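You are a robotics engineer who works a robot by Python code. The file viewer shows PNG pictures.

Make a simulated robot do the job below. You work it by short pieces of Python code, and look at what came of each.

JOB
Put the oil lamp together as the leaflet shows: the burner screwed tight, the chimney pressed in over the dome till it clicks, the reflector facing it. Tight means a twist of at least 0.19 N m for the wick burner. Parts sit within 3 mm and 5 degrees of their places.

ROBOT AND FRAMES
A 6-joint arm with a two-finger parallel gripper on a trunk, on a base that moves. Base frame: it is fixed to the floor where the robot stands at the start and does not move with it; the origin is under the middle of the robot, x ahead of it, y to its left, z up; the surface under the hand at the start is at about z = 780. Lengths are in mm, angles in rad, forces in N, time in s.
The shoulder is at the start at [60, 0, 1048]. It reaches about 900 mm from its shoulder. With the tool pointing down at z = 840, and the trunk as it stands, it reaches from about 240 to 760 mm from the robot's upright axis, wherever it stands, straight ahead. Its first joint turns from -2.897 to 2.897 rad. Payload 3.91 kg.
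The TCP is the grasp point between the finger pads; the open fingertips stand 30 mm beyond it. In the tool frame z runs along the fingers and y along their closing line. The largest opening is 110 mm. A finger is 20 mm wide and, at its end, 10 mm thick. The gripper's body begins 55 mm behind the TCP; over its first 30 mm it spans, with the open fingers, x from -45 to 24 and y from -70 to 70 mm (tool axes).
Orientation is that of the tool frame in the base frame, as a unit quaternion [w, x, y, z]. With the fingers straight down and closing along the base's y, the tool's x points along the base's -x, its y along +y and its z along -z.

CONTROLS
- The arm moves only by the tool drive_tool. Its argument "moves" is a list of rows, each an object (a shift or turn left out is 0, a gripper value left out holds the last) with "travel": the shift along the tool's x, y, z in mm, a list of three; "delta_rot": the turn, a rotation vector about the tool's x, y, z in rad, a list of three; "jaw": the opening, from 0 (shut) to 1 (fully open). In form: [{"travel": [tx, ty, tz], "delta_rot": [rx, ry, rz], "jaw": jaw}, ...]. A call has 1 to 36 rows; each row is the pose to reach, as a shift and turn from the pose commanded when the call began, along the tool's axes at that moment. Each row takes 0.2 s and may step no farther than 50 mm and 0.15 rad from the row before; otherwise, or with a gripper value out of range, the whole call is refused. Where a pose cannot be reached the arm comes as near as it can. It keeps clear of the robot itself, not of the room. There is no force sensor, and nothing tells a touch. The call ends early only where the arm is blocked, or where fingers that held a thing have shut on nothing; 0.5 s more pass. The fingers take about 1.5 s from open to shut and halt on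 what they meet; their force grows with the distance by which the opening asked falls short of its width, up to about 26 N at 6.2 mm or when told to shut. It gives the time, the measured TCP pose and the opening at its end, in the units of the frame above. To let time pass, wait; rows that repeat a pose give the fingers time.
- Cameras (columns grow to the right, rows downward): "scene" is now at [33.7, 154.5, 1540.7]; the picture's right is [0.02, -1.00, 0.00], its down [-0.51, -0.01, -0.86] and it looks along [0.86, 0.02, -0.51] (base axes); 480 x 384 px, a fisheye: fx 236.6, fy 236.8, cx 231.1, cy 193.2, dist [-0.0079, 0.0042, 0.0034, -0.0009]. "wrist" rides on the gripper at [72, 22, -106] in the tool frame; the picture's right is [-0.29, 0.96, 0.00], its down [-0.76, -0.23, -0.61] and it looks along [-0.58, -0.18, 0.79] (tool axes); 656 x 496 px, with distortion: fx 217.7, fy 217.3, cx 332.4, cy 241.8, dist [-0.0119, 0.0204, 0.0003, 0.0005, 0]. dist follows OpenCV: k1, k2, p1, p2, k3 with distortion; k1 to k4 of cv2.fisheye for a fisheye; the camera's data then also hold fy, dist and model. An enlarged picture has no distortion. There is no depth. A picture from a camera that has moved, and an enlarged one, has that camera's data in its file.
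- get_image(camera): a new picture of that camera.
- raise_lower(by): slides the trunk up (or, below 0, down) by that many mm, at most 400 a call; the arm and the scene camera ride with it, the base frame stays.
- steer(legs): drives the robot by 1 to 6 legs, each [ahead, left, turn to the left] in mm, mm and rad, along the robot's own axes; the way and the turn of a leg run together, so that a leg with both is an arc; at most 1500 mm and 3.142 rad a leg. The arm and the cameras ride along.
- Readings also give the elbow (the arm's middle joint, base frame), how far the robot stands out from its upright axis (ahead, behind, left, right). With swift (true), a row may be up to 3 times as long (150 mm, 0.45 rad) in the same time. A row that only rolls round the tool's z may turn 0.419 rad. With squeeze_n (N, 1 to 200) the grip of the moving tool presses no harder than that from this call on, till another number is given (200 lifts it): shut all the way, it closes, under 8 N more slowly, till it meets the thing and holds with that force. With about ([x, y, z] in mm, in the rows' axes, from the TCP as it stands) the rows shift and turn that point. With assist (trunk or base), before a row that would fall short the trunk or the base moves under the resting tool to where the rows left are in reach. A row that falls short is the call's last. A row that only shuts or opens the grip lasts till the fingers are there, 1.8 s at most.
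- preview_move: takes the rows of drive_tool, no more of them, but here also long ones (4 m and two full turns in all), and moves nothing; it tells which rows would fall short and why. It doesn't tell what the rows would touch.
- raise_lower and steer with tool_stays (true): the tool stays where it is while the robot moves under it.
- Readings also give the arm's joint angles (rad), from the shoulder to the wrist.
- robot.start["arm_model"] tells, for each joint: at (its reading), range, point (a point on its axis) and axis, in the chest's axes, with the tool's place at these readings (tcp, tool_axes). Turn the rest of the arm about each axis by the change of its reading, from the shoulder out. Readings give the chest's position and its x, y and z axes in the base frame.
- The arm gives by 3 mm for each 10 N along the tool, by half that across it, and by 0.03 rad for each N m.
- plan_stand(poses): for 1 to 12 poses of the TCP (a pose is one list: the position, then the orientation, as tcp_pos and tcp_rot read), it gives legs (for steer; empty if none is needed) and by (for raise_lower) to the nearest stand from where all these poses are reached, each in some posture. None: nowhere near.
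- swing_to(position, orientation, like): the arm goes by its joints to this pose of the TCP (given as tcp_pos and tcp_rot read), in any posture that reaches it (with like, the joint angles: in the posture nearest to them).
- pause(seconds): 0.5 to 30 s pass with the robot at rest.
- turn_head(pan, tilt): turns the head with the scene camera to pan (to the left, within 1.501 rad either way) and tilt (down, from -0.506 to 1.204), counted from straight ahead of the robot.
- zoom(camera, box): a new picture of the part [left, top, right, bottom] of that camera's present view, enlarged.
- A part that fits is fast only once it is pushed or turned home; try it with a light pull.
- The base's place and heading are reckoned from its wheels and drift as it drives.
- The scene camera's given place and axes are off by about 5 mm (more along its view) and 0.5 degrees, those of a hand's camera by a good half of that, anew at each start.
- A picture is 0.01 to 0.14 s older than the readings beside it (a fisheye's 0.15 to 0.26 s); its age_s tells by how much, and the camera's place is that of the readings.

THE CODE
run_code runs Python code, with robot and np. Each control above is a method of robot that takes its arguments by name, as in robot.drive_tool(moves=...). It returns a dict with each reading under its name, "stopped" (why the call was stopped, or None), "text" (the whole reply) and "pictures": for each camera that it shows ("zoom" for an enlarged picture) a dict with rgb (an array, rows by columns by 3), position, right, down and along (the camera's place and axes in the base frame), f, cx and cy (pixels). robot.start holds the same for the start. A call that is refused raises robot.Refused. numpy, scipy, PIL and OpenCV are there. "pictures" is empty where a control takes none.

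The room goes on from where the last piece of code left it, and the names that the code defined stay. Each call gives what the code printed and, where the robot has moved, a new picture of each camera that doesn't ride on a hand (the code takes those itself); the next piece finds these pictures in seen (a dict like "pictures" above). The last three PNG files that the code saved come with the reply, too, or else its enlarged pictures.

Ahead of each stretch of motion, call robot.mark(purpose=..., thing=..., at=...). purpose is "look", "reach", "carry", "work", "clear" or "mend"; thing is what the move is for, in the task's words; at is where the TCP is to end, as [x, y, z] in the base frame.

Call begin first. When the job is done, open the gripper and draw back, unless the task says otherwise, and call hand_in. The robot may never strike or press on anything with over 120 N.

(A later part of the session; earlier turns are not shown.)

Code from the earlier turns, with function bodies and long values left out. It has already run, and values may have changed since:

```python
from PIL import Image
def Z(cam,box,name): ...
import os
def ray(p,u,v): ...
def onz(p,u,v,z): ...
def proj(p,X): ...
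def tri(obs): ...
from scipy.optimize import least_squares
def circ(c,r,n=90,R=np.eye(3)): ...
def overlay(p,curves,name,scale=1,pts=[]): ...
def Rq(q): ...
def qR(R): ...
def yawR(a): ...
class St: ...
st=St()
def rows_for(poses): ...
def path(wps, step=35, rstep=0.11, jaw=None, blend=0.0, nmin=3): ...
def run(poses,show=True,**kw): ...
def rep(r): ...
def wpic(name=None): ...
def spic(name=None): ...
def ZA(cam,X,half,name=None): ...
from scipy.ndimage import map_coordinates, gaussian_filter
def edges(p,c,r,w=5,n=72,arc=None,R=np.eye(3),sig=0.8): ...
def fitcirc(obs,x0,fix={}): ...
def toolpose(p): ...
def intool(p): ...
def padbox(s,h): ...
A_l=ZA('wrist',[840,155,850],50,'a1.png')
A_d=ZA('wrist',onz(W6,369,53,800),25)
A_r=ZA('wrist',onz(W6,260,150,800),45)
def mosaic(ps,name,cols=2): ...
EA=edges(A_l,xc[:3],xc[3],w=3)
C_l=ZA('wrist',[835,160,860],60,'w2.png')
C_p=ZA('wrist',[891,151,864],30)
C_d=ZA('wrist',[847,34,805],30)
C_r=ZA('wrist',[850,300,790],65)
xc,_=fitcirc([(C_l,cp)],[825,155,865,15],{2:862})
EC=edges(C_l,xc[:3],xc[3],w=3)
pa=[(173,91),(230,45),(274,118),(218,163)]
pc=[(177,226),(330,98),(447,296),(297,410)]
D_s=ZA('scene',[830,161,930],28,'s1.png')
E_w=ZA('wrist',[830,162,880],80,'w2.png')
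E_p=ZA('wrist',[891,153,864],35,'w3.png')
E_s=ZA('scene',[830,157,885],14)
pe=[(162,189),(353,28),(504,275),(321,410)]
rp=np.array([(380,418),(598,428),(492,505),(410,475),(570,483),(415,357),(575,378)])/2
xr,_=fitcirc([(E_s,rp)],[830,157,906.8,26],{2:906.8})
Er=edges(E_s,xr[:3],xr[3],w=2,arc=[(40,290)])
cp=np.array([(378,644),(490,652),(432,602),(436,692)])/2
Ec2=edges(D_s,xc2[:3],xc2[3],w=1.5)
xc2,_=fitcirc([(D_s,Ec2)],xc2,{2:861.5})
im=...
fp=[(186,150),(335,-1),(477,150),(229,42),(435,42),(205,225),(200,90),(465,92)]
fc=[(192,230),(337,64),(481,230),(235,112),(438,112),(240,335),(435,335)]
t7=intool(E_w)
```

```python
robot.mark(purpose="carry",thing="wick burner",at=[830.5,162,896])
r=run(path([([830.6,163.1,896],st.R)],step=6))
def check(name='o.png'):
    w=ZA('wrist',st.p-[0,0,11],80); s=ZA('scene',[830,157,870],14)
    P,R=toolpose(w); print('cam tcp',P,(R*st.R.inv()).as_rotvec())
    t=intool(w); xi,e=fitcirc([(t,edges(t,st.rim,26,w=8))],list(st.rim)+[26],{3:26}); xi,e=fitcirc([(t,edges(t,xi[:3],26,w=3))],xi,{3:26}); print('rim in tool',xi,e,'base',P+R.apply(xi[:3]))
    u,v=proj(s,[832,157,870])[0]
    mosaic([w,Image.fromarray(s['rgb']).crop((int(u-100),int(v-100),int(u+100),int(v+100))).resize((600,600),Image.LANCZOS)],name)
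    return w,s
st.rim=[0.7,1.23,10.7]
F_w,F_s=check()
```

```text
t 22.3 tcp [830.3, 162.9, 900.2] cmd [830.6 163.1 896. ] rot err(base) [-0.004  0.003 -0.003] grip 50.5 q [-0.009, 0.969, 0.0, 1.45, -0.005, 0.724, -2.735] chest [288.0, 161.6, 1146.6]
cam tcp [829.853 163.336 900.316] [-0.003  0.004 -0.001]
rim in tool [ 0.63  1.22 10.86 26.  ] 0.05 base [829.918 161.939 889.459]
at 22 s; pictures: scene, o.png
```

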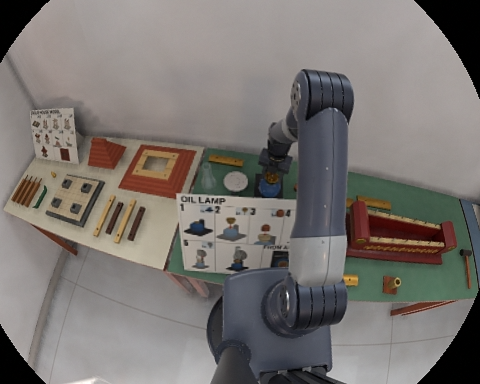

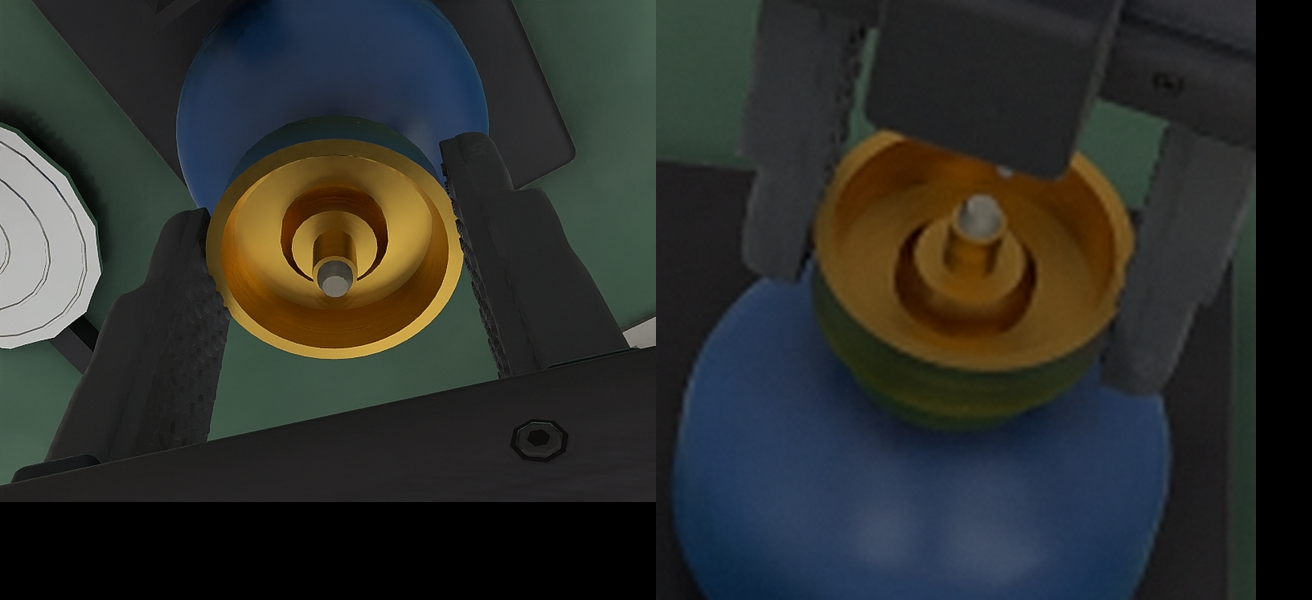

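```python
st.yaw=2.746
def screw(da,z1,step=0.2,xy=None,**kw):
    n=max(2,int(np.ceil(abs(da)/step))); p0=st.p.copy(); y0=st.yaw
    p1=np.r_[p0[:2] if xy is None else xy,z1]
    poses=[(p0+(p1-p0)*k/n,yawR(y0-da*k/n),None) for k in range(1,n+1)]
    rows=rows_for(poses)
    for k,row in enumerate(rows): row['delta_rot']=[0,0,float(da*(k+1)/n)]
    r=robot.drive_tool(moves=rows,**kw); st.last=r
    if r['stopped']: print('STOPPED',r['text'])
    else: st.p=p1; st.yaw=y0-da; st.R=yawR(st.yaw)
    rep(r); return r
robot.mark(purpose="work",thing="wick burner",at=[830.5,163,897])
r=screw(1.6,896.3,step=0.145)
G_w,G_s=check(); G=wpic('w1.png')
```

```text
t 25.1 tcp [827.4, 162.8, 899.7] cmd [830.6 163.1 896.3] rot err(base) [-0.001  0.004  0.   ] grip 50.5 q [-0.005, 0.969, 0.0, 1.454, 0.0, 0.726, -1.143] chest [287.6, 161.6, 1146.4]
cam tcp [827.666 161.451 899.713] [ 0.001  0.007 -0.   ]
rim in tool [ 0.74  1.28 10.65 26.  ] 0.05 base [826.119 161.318 889.074]
at 25 s; pictures: scene, o.png, w1.png
```

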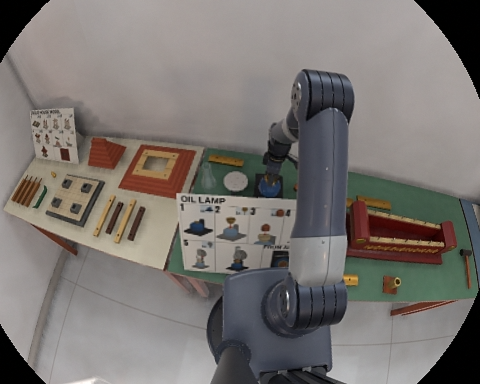

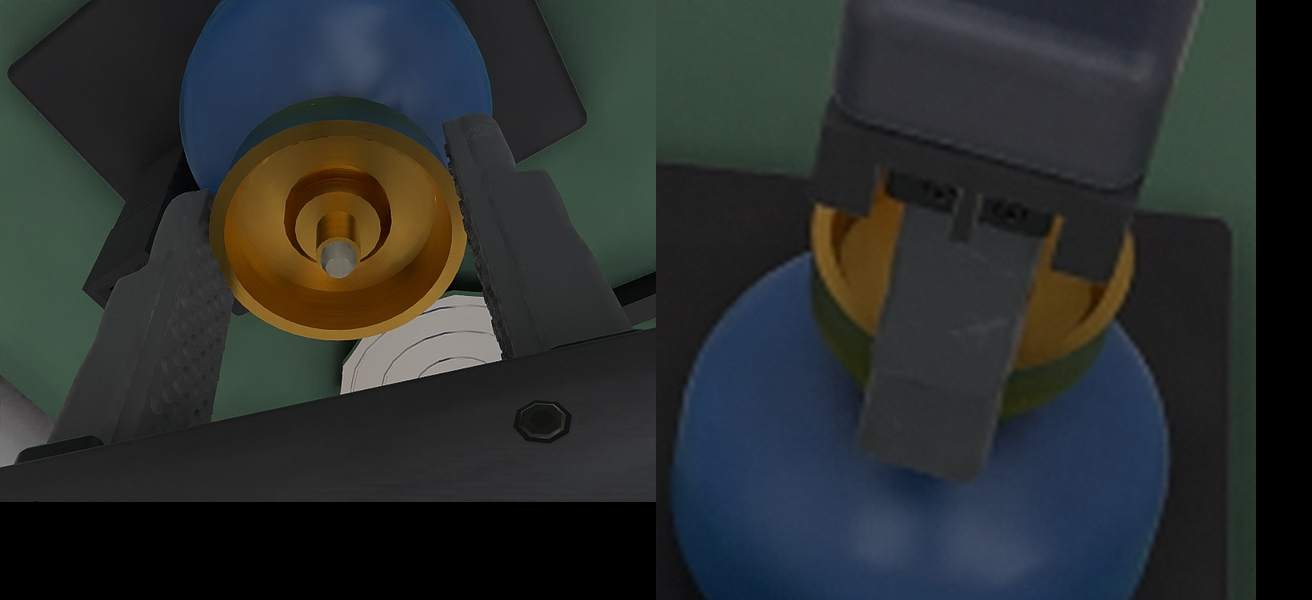

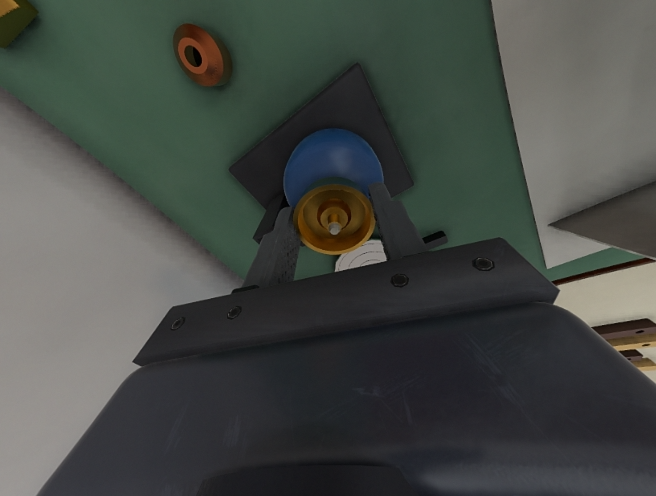

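```python
def screw(da,z1,C,e,step=0.145,**kw):
    n=max(2,int(np.ceil(abs(da)/step))); p0=st.p.copy(); y0=st.yaw; poses=[]
    off0=p0[:2]-(np.array(C)-yawR(y0).apply([e[0],e[1],0])[:2])
    for k in range(1,n+1):
        R=yawR(y0-da*k/n); xy=np.array(C)-R.apply([e[0],e[1],0])[:2]+off0*max(0,1-k/min(4,n))
        poses.append((np.r_[xy,p0[2]+(z1-p0[2])*k/n],R,None))
    rows=rows_for(poses)
    for k,row in enumerate(rows): row['delta_rot']=[0,0,float(da*(k+1)/n)]
    r=robot.drive_tool(moves=rows,**kw); st.last=r
    if r['stopped']: print('STOPPED',r['text'])
    else: st.p=poses[-1][0]; st.yaw=y0-da; st.R=yawR(st.yaw)
    rep(r); return r
G_d=ZA('wrist',[847,34,800],45)
r=screw(2.0,895.8,[828.7,163.9],[-1.6,0])
H_w,H_s=check(); H=wpic('w1.png')
```

```text
t 28.2 tcp [826.4, 164.5, 897.9] cmd [827.6 165.1 895.8] rot err(base) [-0.003 -0.001  0.   ] grip 50.5 q [-0.012, 0.963, 0.0, 1.468, 0.0, 0.707, 0.86] chest [288.2, 162.3, 1147.5]
cam tcp [827.189 164.685 899.891] [-0.002 -0.004 -0.001]
rim in tool [ 0.62  1.24 10.64 26.  ] 0.05 base [827.759 165.941 889.25 ]
at 28 s; pictures: scene, o.png, w1.png
```

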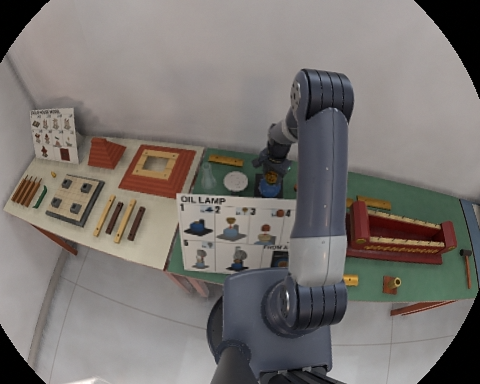

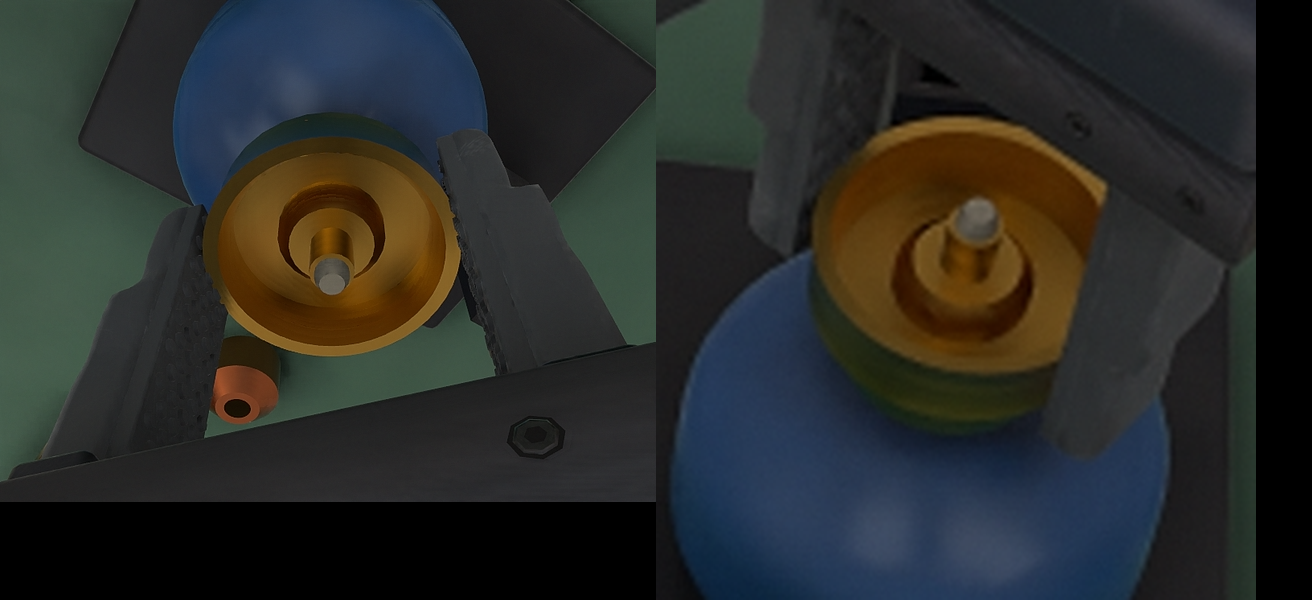

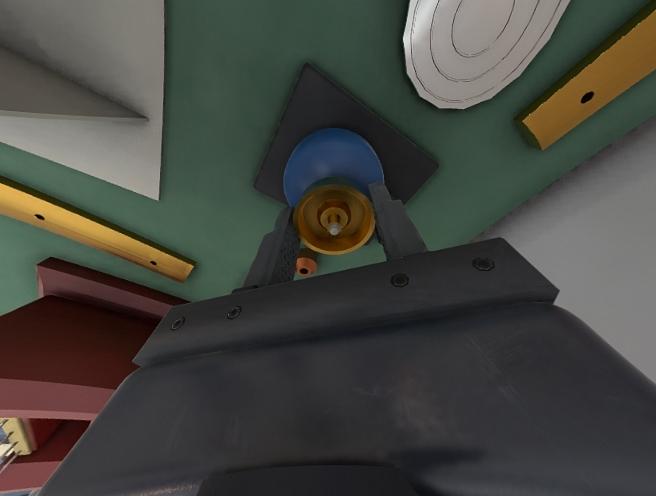

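```python
def blue_edges(p,c,r,w=10,n=120):
    C=circ(c,r,n)[:-1]; q=proj(p,C); qc=q.mean(0); img=gaussian_filter(p['rgb'].astype(float),(0.7,0.7,0)); b=img[...,2]-img[...,0]; out=[]; s=np.arange(-w,w+.01,.25)
    for i in range(n):
        nn=(q[i]-qc)/np.linalg.norm(q[i]-qc); pts=q[i]+s[:,None]*nn
        if pts.min()<1 or pts[:,0].max()>img.shape[1]-2 or pts[:,1].max()>img.shape[0]-2: continue
        pr=map_coordinates(b,[pts[:,1],pts[:,0]],order=1)
        if pr[0]>28 and -6<pr[-1]<10:
            th=(pr[0]+pr[-1])/2; k=np.where(pr>th)[0][-1]; f=(pr[k]-th)/(pr[k]-pr[k+1]); out.append(tuple(pts[k]+f*.25*nn))
    return out
def fontfit(w):
    P,R=toolpose(w); t=intool(w); c=R.inv().apply(np.array([828.5,163,827])-P)+[1.5,1.2,0]
    E=blue_edges(t,c,42.6,w=12); return fitcirc([(t,E)],list(c)+[42.6],{3:42.6}),len(E)
for n,w in dict(C=C_l,E=E_w,F=F_w,G=G_w,H=H_w).items(): print(n,fontfit(w))
H_r=Z('wrist',[390,0,590,130],'w2.png')
# scene difference
def crop(s,X=[832,157,870],h=70,k=5):
    u,v=proj(F_s,X)[0]; return Image.fromarray(s['rgb']).crop((int(u-h),int(v-h),int(u+h),int(v+h))).resize((2*h*k,2*h*k),Image.LANCZOS)
print([(s['cx'],s['cy'],s['f']) for s in (F_s,G_s,H_s)])
from PIL import ImageEnhance
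mosaic([ImageEnhance.Brightness(crop(s)).enhance(1.8) for s in (F_s,H_s)],'o.png')
```

```text
C ((array([ -0.45,  -2.23, 172.42,  42.6 ]), 0.27), 92)
E ((array([-0.67,  0.16, 88.79, 42.6 ]), 0.19), 54)
F ((array([-0.9 ,  0.46, 71.19, 42.6 ]), 0.07), 37)
G ((array([-1.02,  0.38, 70.54, 42.6 ]), 0.11), 37)
H ((array([-0.39,  0.67, 69.59, 42.6 ]), 0.17), 43)
[(-67.3, 342.2, 1790.6), (-67.3, 342.2, 1790.6), (-75.1, 342.2, 1790.6)]
at 28 s; pictures: w2.png, o.png
```

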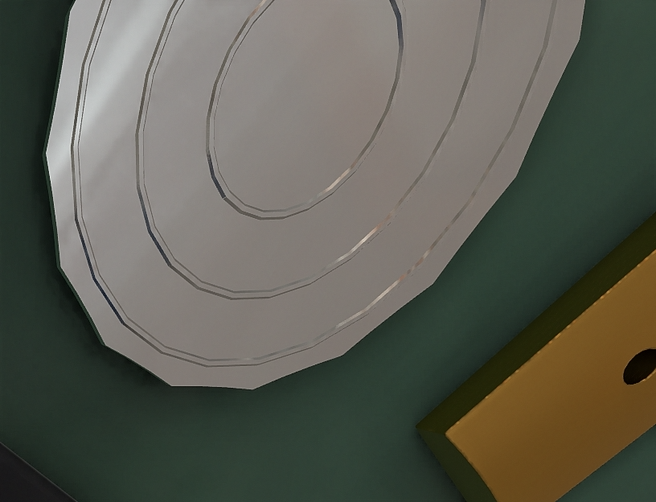

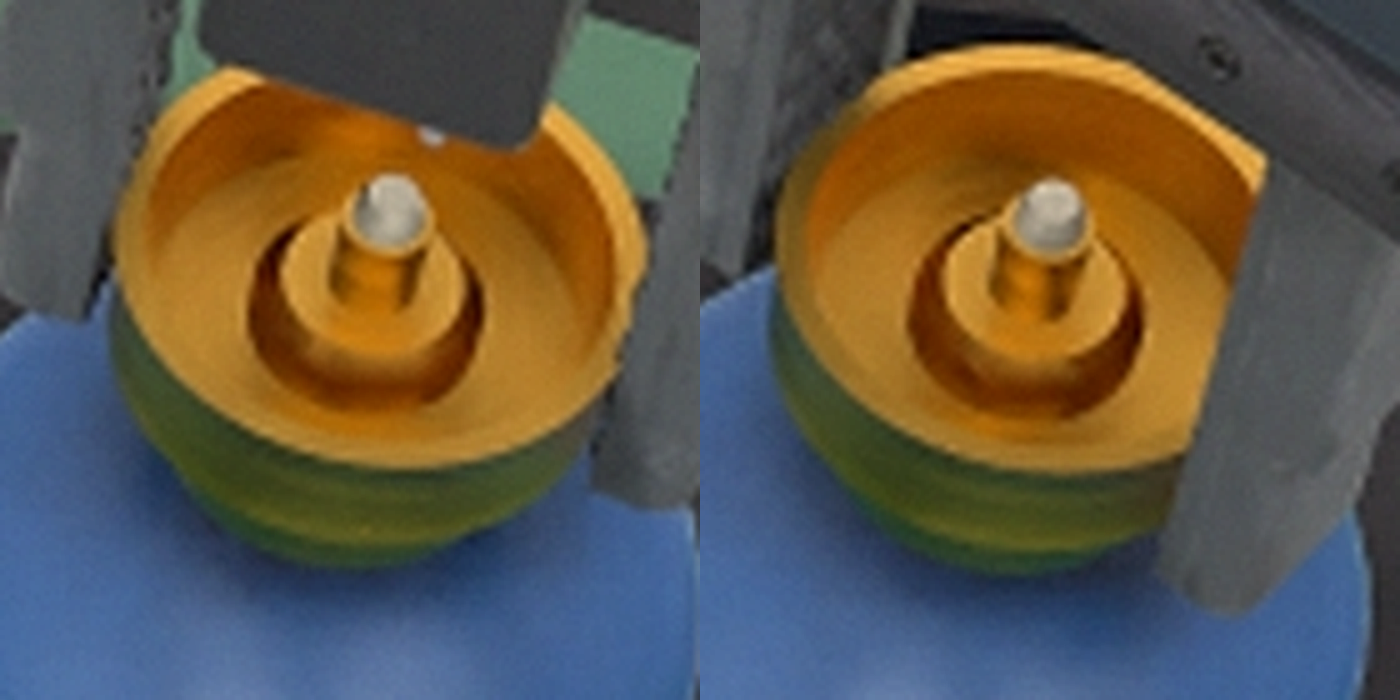

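```python
def shift(a,b,box):
    A=gaussian_filter(a['rgb'].astype(float),(0.8,0.8,0)); B=gaussian_filter(b['rgb'].astype(float),(0.8,0.8,0))
    u,v=np.meshgrid(np.arange(box[0],box[2]),np.arange(box[1],box[3])); T=A[v,u]
    d0=np.array([b['cx']-a['cx'],b['cy']-a['cy']])
    def res(d):
        S=np.stack([map_coordinates(B[...,k],[v+d[1]+d0[1],u+d[0]+d0[0]],order=3) for k in range(3)],-1)
        return (S*d[2]-T).ravel()
    return least_squares(res,[0.1,0.1,1.],diff_step=None,loss='soft_l1',f_scale=5).x[:2].round(2)
u0,v0=proj(F_s,[832,157,870])[0].astype(int); print(u0,v0)
bx=dict(burner=[u0-25,v0-38,u0+30,v0+28],font=[u0-75,v0+70,u0+60,v0+140],dome=[u0+165,v0+20,u0+205,v0+100])
for n,b in bx.items(): print(n,shift(F_s,H_s,b))
print('px per mm z',proj(F_s,[832,157,879])-proj(F_s,[832,157,880]),'x',proj(F_s,[833,157,880])-proj(F_s,[832,157,880]))
```

```text
241 239
burner [-0.12  1.03]
font [ 0.29 -0.07]
dome [-0.26 -0.38]
px per mm z [[-0.293  1.191]] x [[-0.195 -1.613]]
at 28 s; pictures: none, as the robot has not moved
```

```python
def wickpic():
    return intool(robot.zoom(camera='wrist',box=[290,175,380,258])['pictures']['zoom'])
k0=wickpic()
robot.mark(purpose="work",thing="wick burner",at=[830,164,897])
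r=screw(2.06,896.3,[828.7,163.9],[-1.6,0],squeeze_n=12)
I_w,I_s=check(); I=wpic('w1.png'); print(fontfit(I_w))
for n,b in bx.items(): print(n,shift(F_s,I_s,b))
k1=wickpic(); mosaic([k0,k1],'k.png')
```

```text
t 31.5 tcp [828.8, 163.3, 897.1] cmd [830.3 164.3 896.3] rot err(base) [-0.002 -0.    -0.001] grip 50.9 q [-0.01, 0.972, 0.0, 1.454, -0.002, 0.716, 2.922] chest [288.1, 162.2, 1147.5]
cam tcp [831.25  163.385 897.182] [-0.004  0.001  0.   ]
rim in tool [ 0.75  1.2  10.15 26.  ] 0.05 base [832.238 162.347 887.035]
((array([-0.7 ,  0.5 , 68.41, 42.6 ]), 0.13), 40)
burner [-0.4   1.75]
font [ 0.17 -0.11]
dome [-1.51 -0.9 ]
at 31 s; pictures: scene, o.png, w1.png, k.png
```

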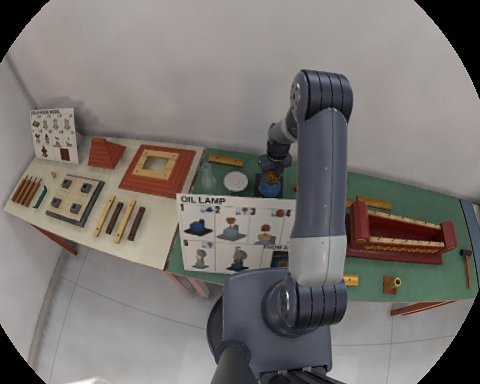

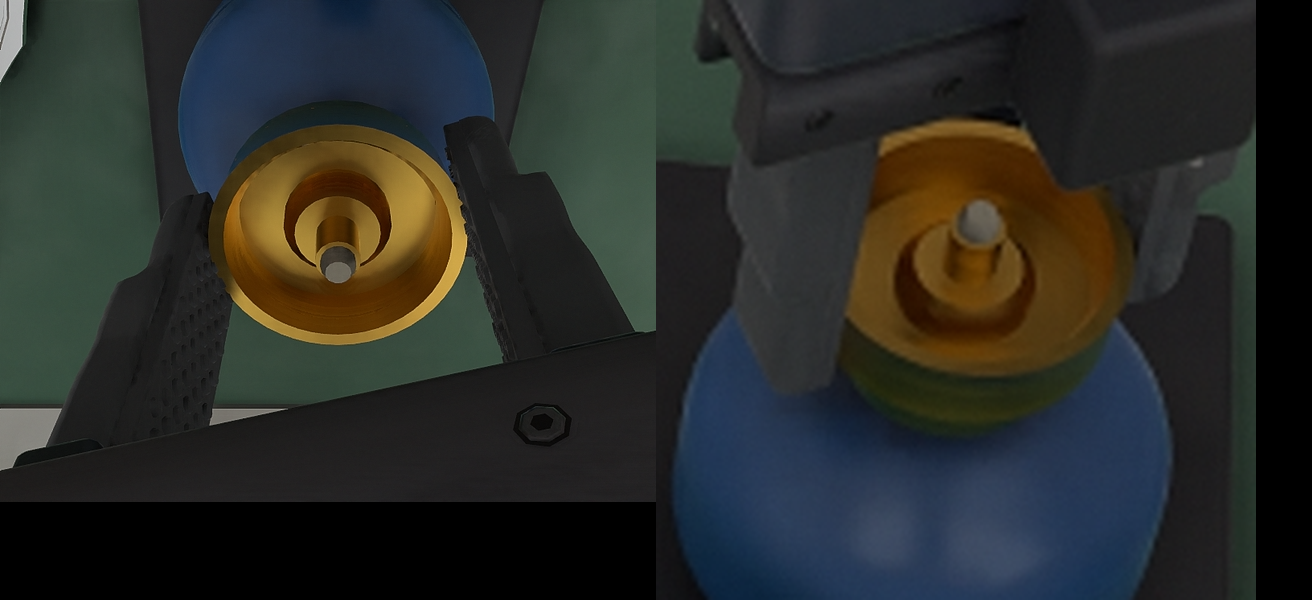

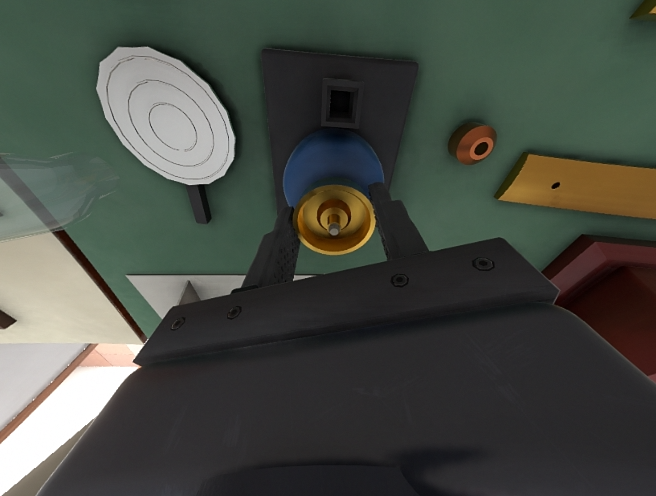

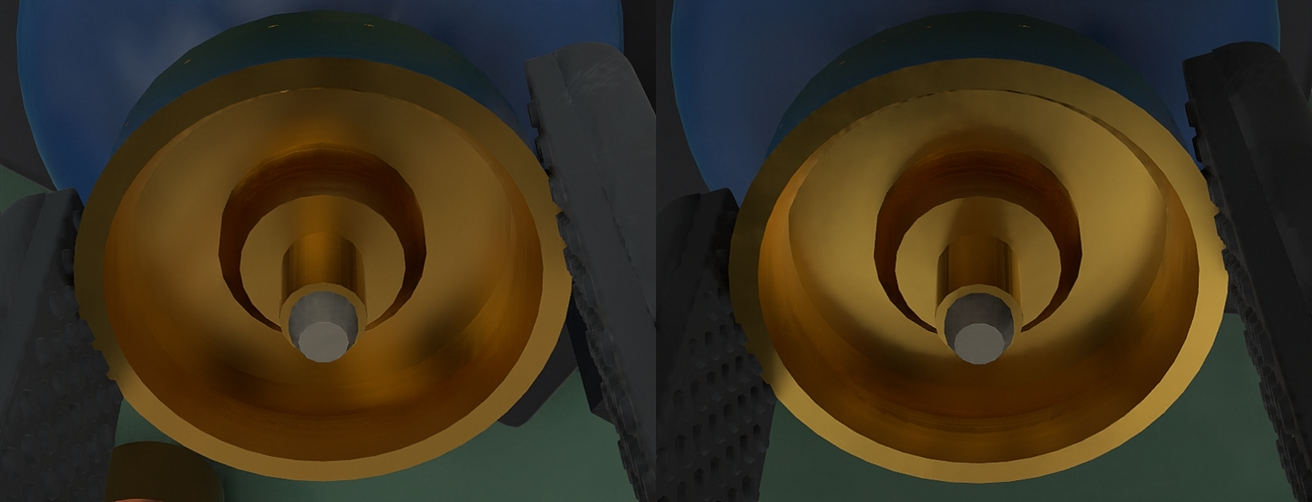

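```python
I_r=Z('wrist',[60,35,280,235],'w2.png'); I_p=Z('wrist',[300,70,385,140],'w2.png'); I_d=Z('wrist',[435,110,510,175],'w2.png'); I_c=Z('wrist',[0,130,140,260],'w2.png'); os.remove('w2.png')
mosaic([I_r,I_p,I_d,I_c],'A.png')
CC=[828.7,164.0]
def rewind(da,z):
    r=run([(np.r_[CC,z],st.R,0.56)]*1+[(np.r_[CC,z],st.R,0.56)],show=False)
    return screw(-da,z,CC,[0,0],step=0.41)
robot.mark(purpose="work",thing="wick burner",at=[828.7,164,897])
r=rewind(5.82,897.5)
r=run([(st.p,st.R,0.0)],squeeze_n=12)
J_w,J_s=check(); print(fontfit(J_w))
for n,b in bx.items(): print(n,shift(F_s,J_s,b))
k2=wickpic()
```

```text
t 35.3 tcp [829.0, 162.8, 897.3] cmd [828.7 164.  897.5] rot err(base) [-0.003  0.006 -0.005] grip 61.9 q [-0.009, 0.972, 0.0, 1.457, -0.003, 0.719, -2.897] chest [288.3, 162.1, 1147.4]
t 36.4 tcp [827.9, 163.7, 898.8] cmd [828.7 164.  897.5] rot err(base) [-0.008  0.003 -0.001] grip 51.2 q [-0.01, 0.969, 0.0, 1.463, -0.007, 0.714, -2.894] chest [288.2, 162.3, 1147.5]
cam tcp [828.616 163.683 897.666] [-0.005  0.004 -0.001]
rim in tool [-2.42  0.08 16.82 26.  ] 0.28 base [826.176 164.084 880.854]
((array([ 2.09,  0.28, 68.25, 42.6 ]), 0.1), 37)
burner [0.04 2.01]
font [ 0.59 -0.06]
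dome [-0.76 -0.65]
at 36 s; pictures: scene, A.png, o.png
```

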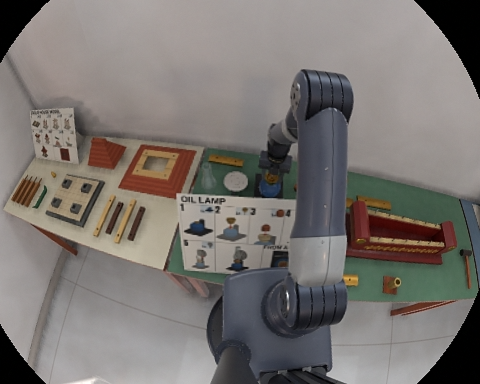

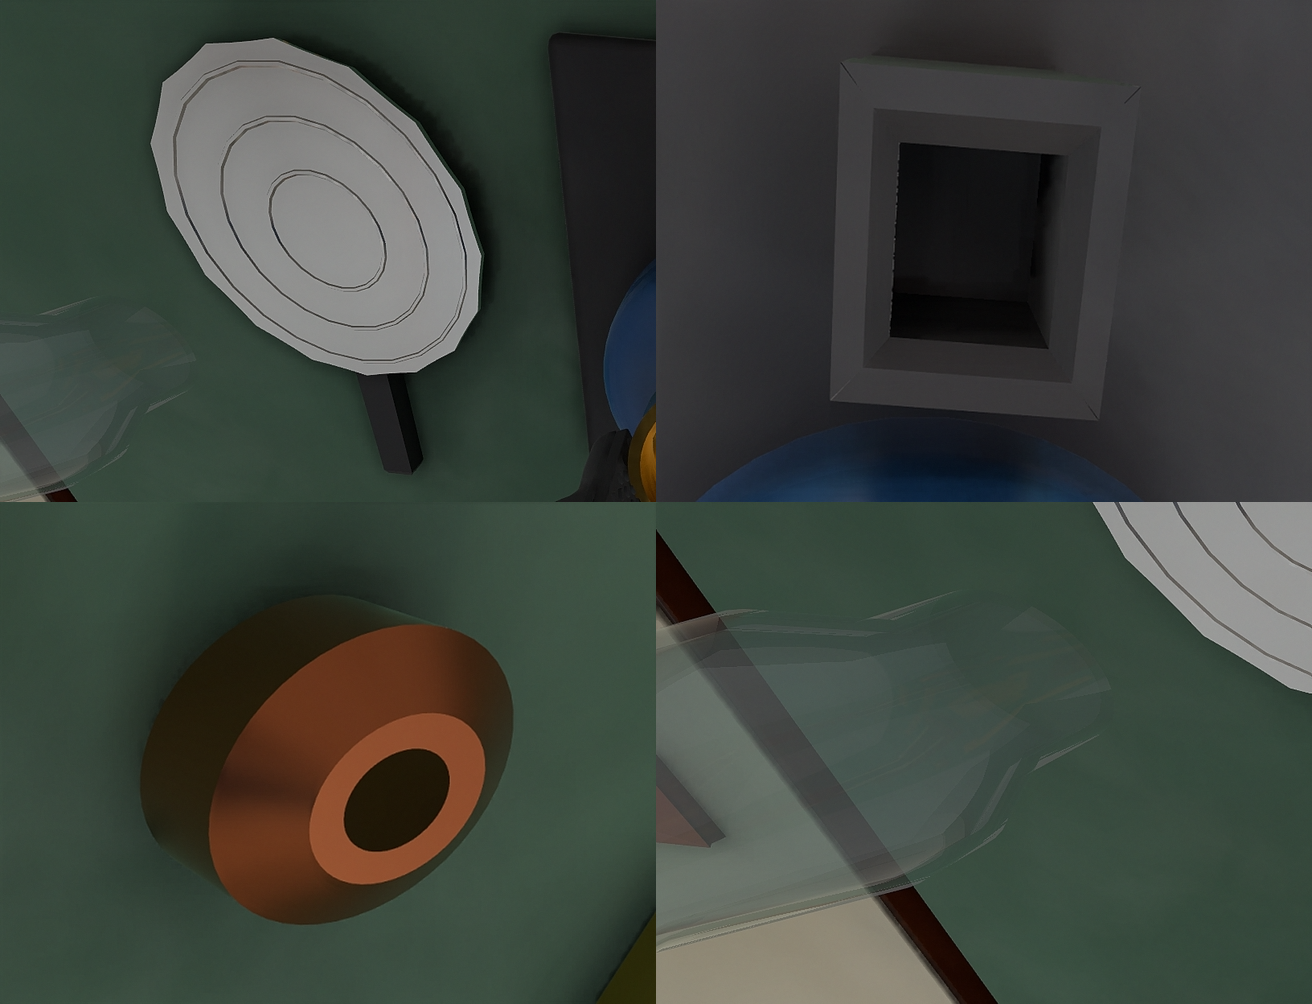

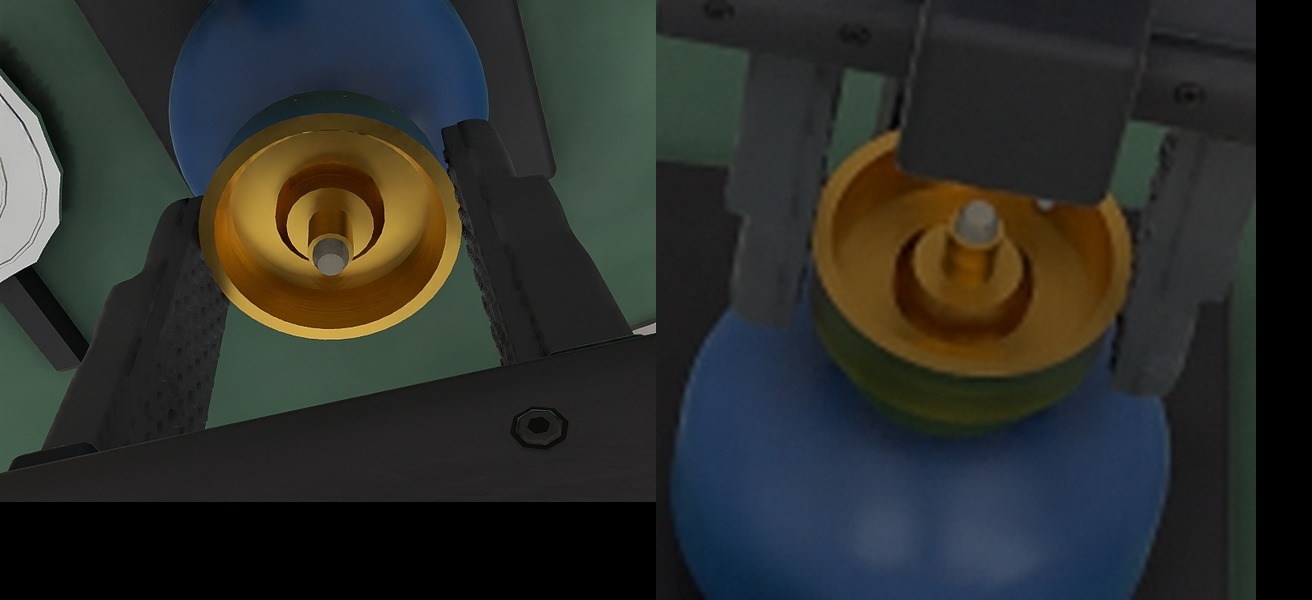

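```python
st.rim=[3.4,1.2,10.3]
t_=intool(J_w); print(fitcirc([(t_,edges(t_,st.rim,26,w=5))],st.rim+[26],{3:26}))
robot.mark(purpose="work",thing="wick burner",at=[828.7,164,896.5])
r=screw(2.9,896.5,CC,[0.6,0],step=0.145)
K_w,K_s=check(); print(fontfit(K_w))
for n,b in bx.items(): print(n,shift(F_s,K_s,b))
k3=wickpic(); mosaic([k2,k3],'k.png'); K=wpic('w1.png')
```

```text
(array([ 3.65,  1.19,  9.81, 26.  ]), 0.05)
t 40.9 tcp [828.2, 163.6, 897.0] cmd [829.3 164.  896.5] rot err(base) [ 0.002  0.004 -0.002] grip 51.2 q [-0.009, 0.972, 0.0, 1.456, 0.0, 0.714, 0.0] chest [288.6, 162.1, 1147.4]
cam tcp [829.185 163.577 895.833] [ 0.001  0.001 -0.003]
rim in tool [ 3.54  1.25  9.58 26.  ] 0.01 base [825.634 164.822 886.256]
((array([ 1.78,  0.6 , 67.41, 42.6 ]), 0.09), 38)
burner [-1.02  3.37]
font [-0.16  0.19]
dome [-1.04 -0.43]
at 41 s; pictures: scene, o.png, k.png, w1.png
```

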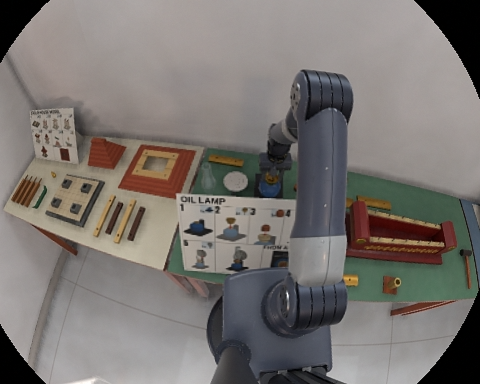

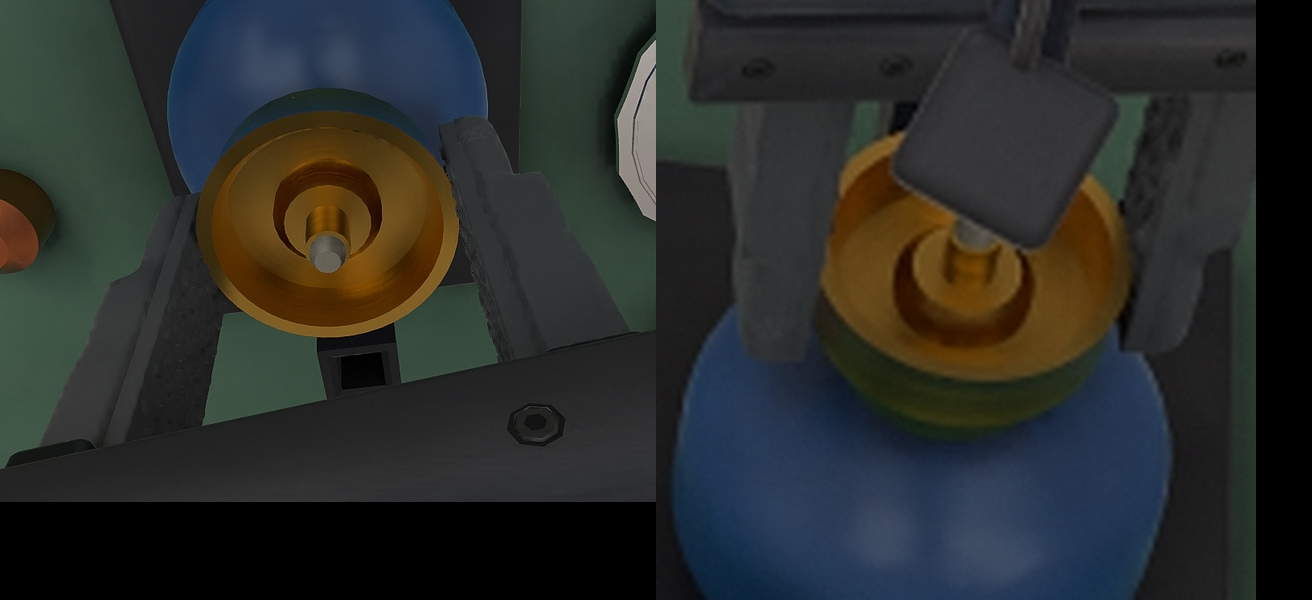

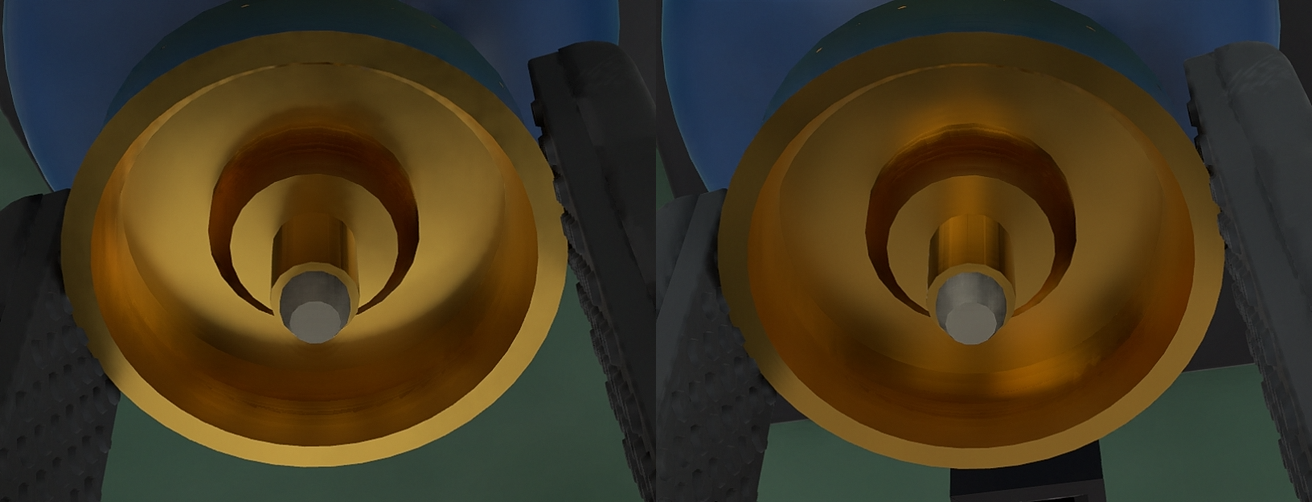

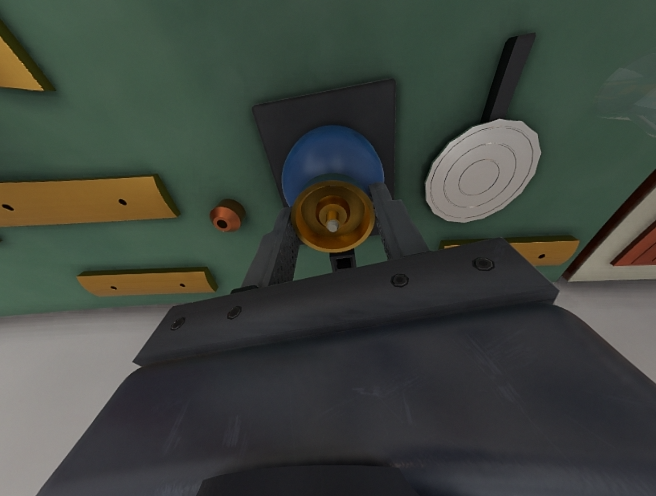

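```python
K_r=robot.zoom(camera='wrist',box=[400,20,570,235])['pictures']['zoom']; K_d=robot.zoom(camera='wrist',box=[190,185,265,250])['pictures']['zoom']; K_st=robot.zoom(camera='wrist',box=[460,25,560,135])['pictures']['zoom']; K_c=robot.zoom(camera='wrist',box=[560,30,656,150])['pictures']['zoom']
mosaic([K_r,K_st,K_d,K_c],'A.png')
r=screw(2.92,895.6,CC,[0.6,0],step=0.145)
L_w,L_s=check(); print(fontfit(L_w))
for n,b in bx.items(): print(n,shift(F_s,L_s,b))
k4=wickpic(); mosaic([k3,k4],'k.png')
```

```text
t 45.5 tcp [827.9, 163.7, 895.3] cmd [828.1 163.9 895.6] rot err(base) [-0.002 -0.002 -0.001] grip 51.2 q [-0.009, 0.97, 0.0, 1.466, 0.002, 0.702, 2.92] chest [288.6, 161.2, 1146.2]
cam tcp [827.555 164.538 895.434] [-0.001  0.001 -0.003]
rim in tool [ 3.3   1.26  9.68 26.  ] 0.02 base [831.047 164.034 885.753]
((array([ 1.76,  0.67, 66.39, 42.6 ]), 0.12), 34)
burner [-1.11  4.64]
font [-0.06  0.38]
dome [-0.51 -0.02]
at 45 s; pictures: scene, A.png, o.png, k.png
```

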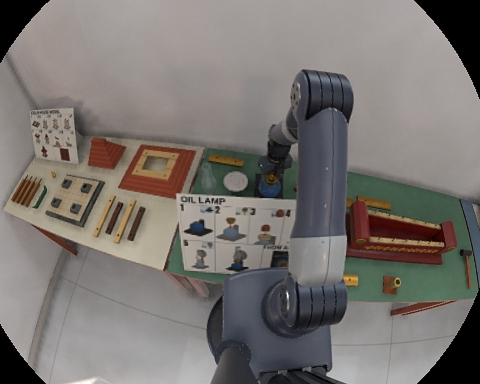

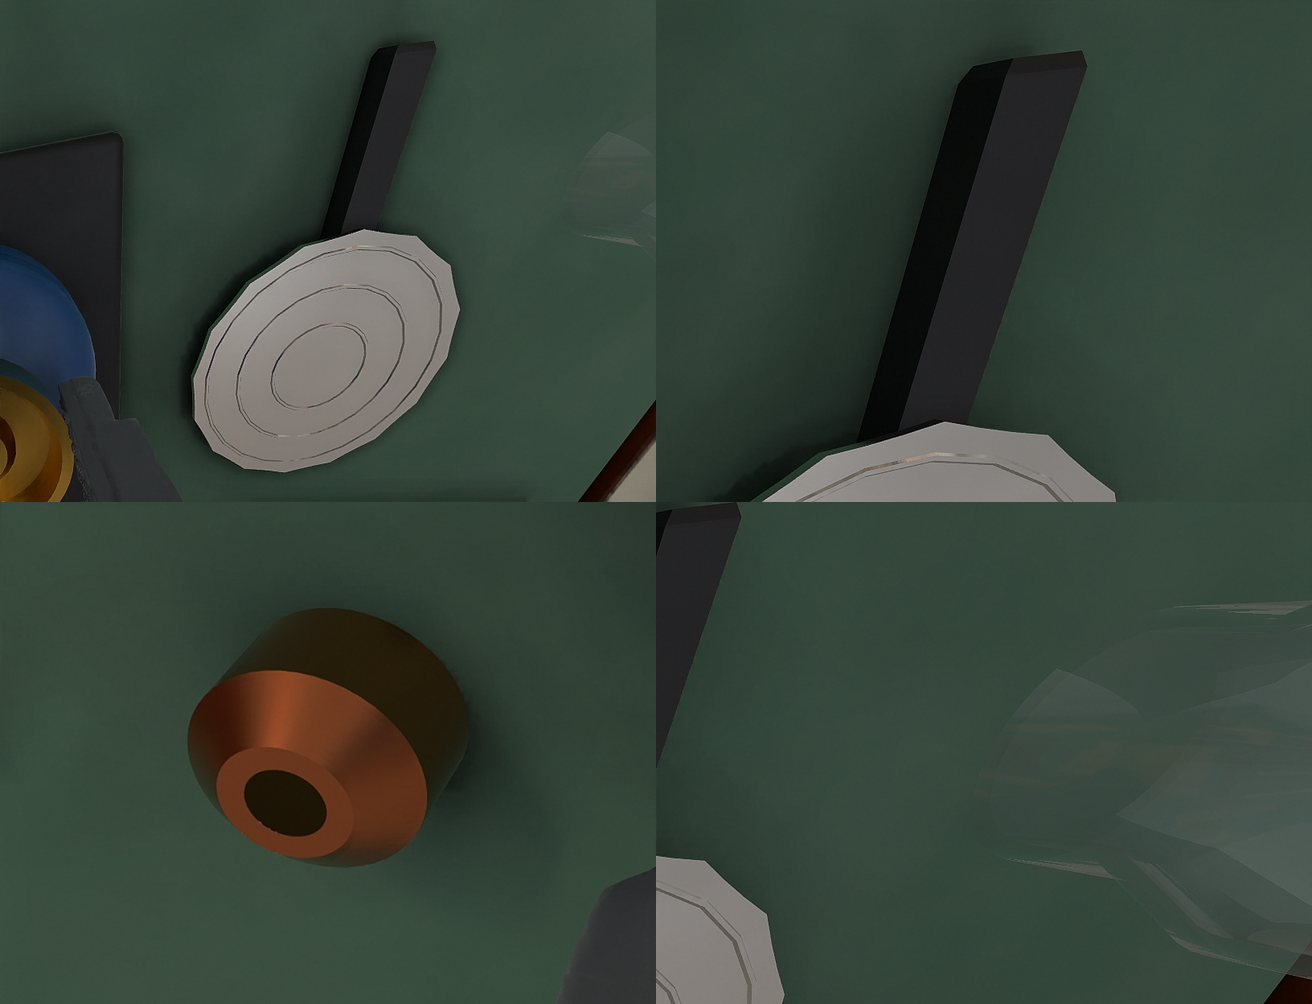

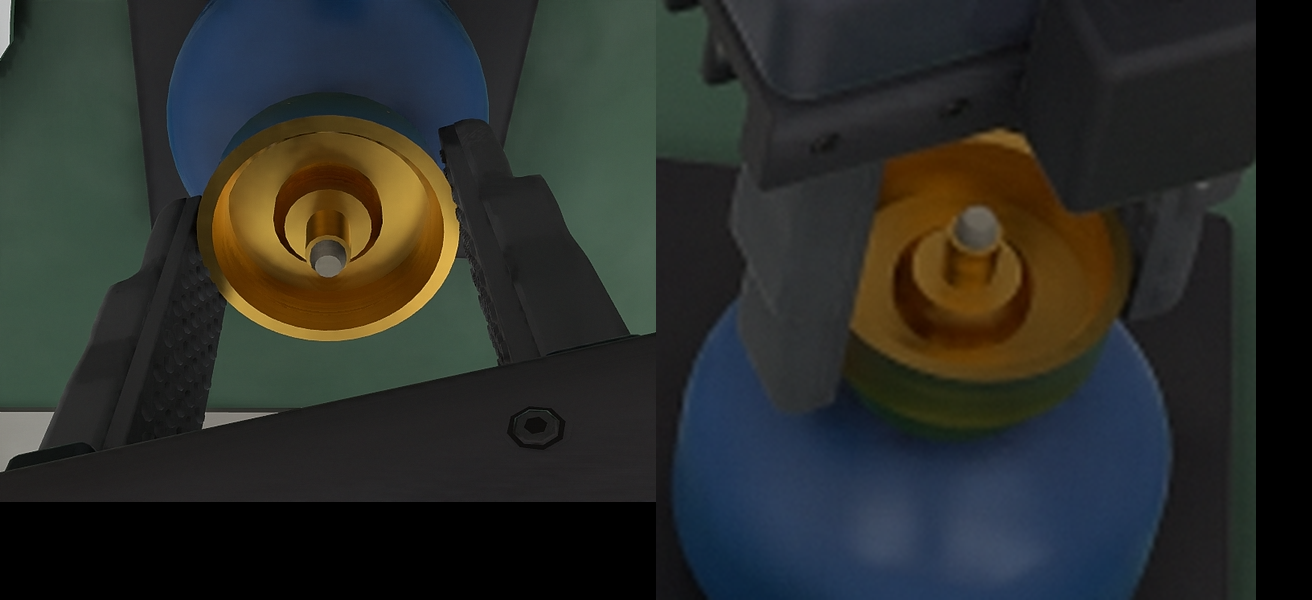

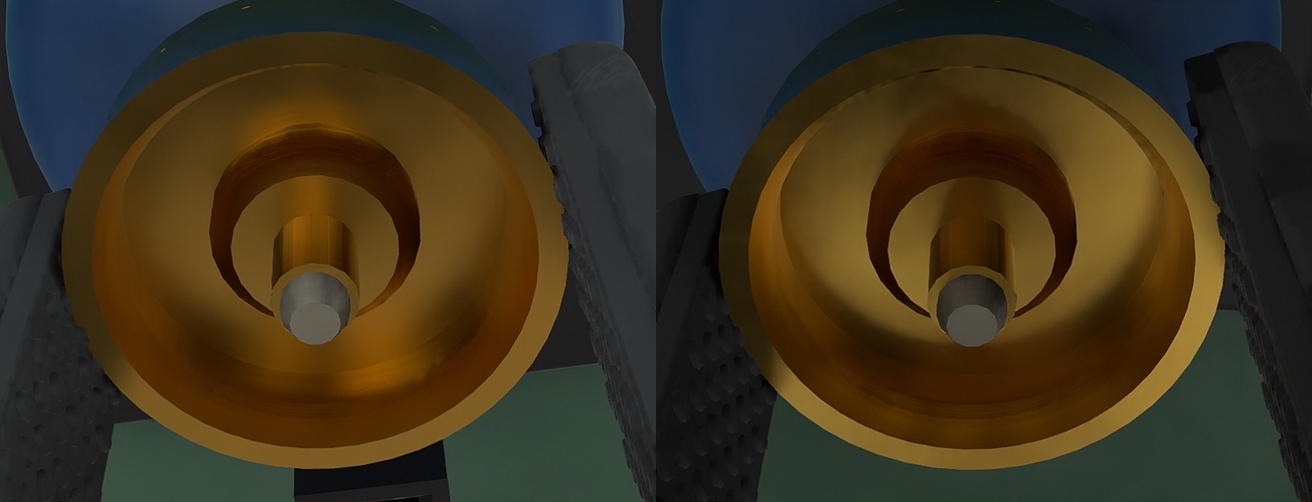

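```python
L_p=robot.zoom(camera='wrist',box=[300,60,385,140])['pictures']['zoom']; L_r=robot.zoom(camera='wrist',box=[60,25,280,235])['pictures']['zoom']; L_d=robot.zoom(camera='wrist',box=[435,105,515,175])['pictures']['zoom']
robot.mark(purpose="work",thing="wick burner",at=[828.7,164,894.5])
r=rewind(5.82,895.6)
r=run([(st.p,st.R,0.0)],squeeze_n=12)
k5=wickpic()
r=screw(2.9,894.6,CC,[0.4,0],step=0.145)
M_w,M_s=check(); print(fontfit(M_w))
for n,b in bx.items(): print(n,shift(F_s,M_s,b))
k6=wickpic(); mosaic([k5,k6],'k.png')
```

```text
t 49.6 tcp [827.9, 163.9, 894.8] cmd [828.7 164.  895.6] rot err(base) [-0.003  0.006 -0.003] grip 61.4 q [-0.01, 0.976, 0.0, 1.459, -0.007, 0.712, -2.892] chest [289.3, 161.4, 1146.9]
t 50.8 tcp [826.5, 163.4, 893.5] cmd [828.7 164.  895.6] rot err(base) [-0.008  0.003 -0.003] grip 51.4 q [-0.01, 0.974, 0.0, 1.463, -0.009, 0.707, -2.89] chest [289.4, 161.5, 1146.9]
t 55.2 tcp [826.8, 163.2, 894.3] cmd [829.1 164.  894.6] rot err(base) [-0.     0.006  0.004] grip 51.6 q [-0.009, 0.974, 0.0, 1.463, -0.002, 0.707, -0.003] chest [289.3, 161.5, 1146.9]
cam tcp [827.075 165.111 895.586] [-0.     0.002  0.005]
rim in tool [ 3.45  1.58 10.7  26.  ] 0.34 base [823.59  166.651 884.891]
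((array([-0.35,  0.78, 66.34, 42.6 ]), 0.12), 39)
burner [-1.06  4.81]
font [0.12 0.16]
dome [-1.25 -0.68]
at 55 s; pictures: scene, o.png, k.png
```

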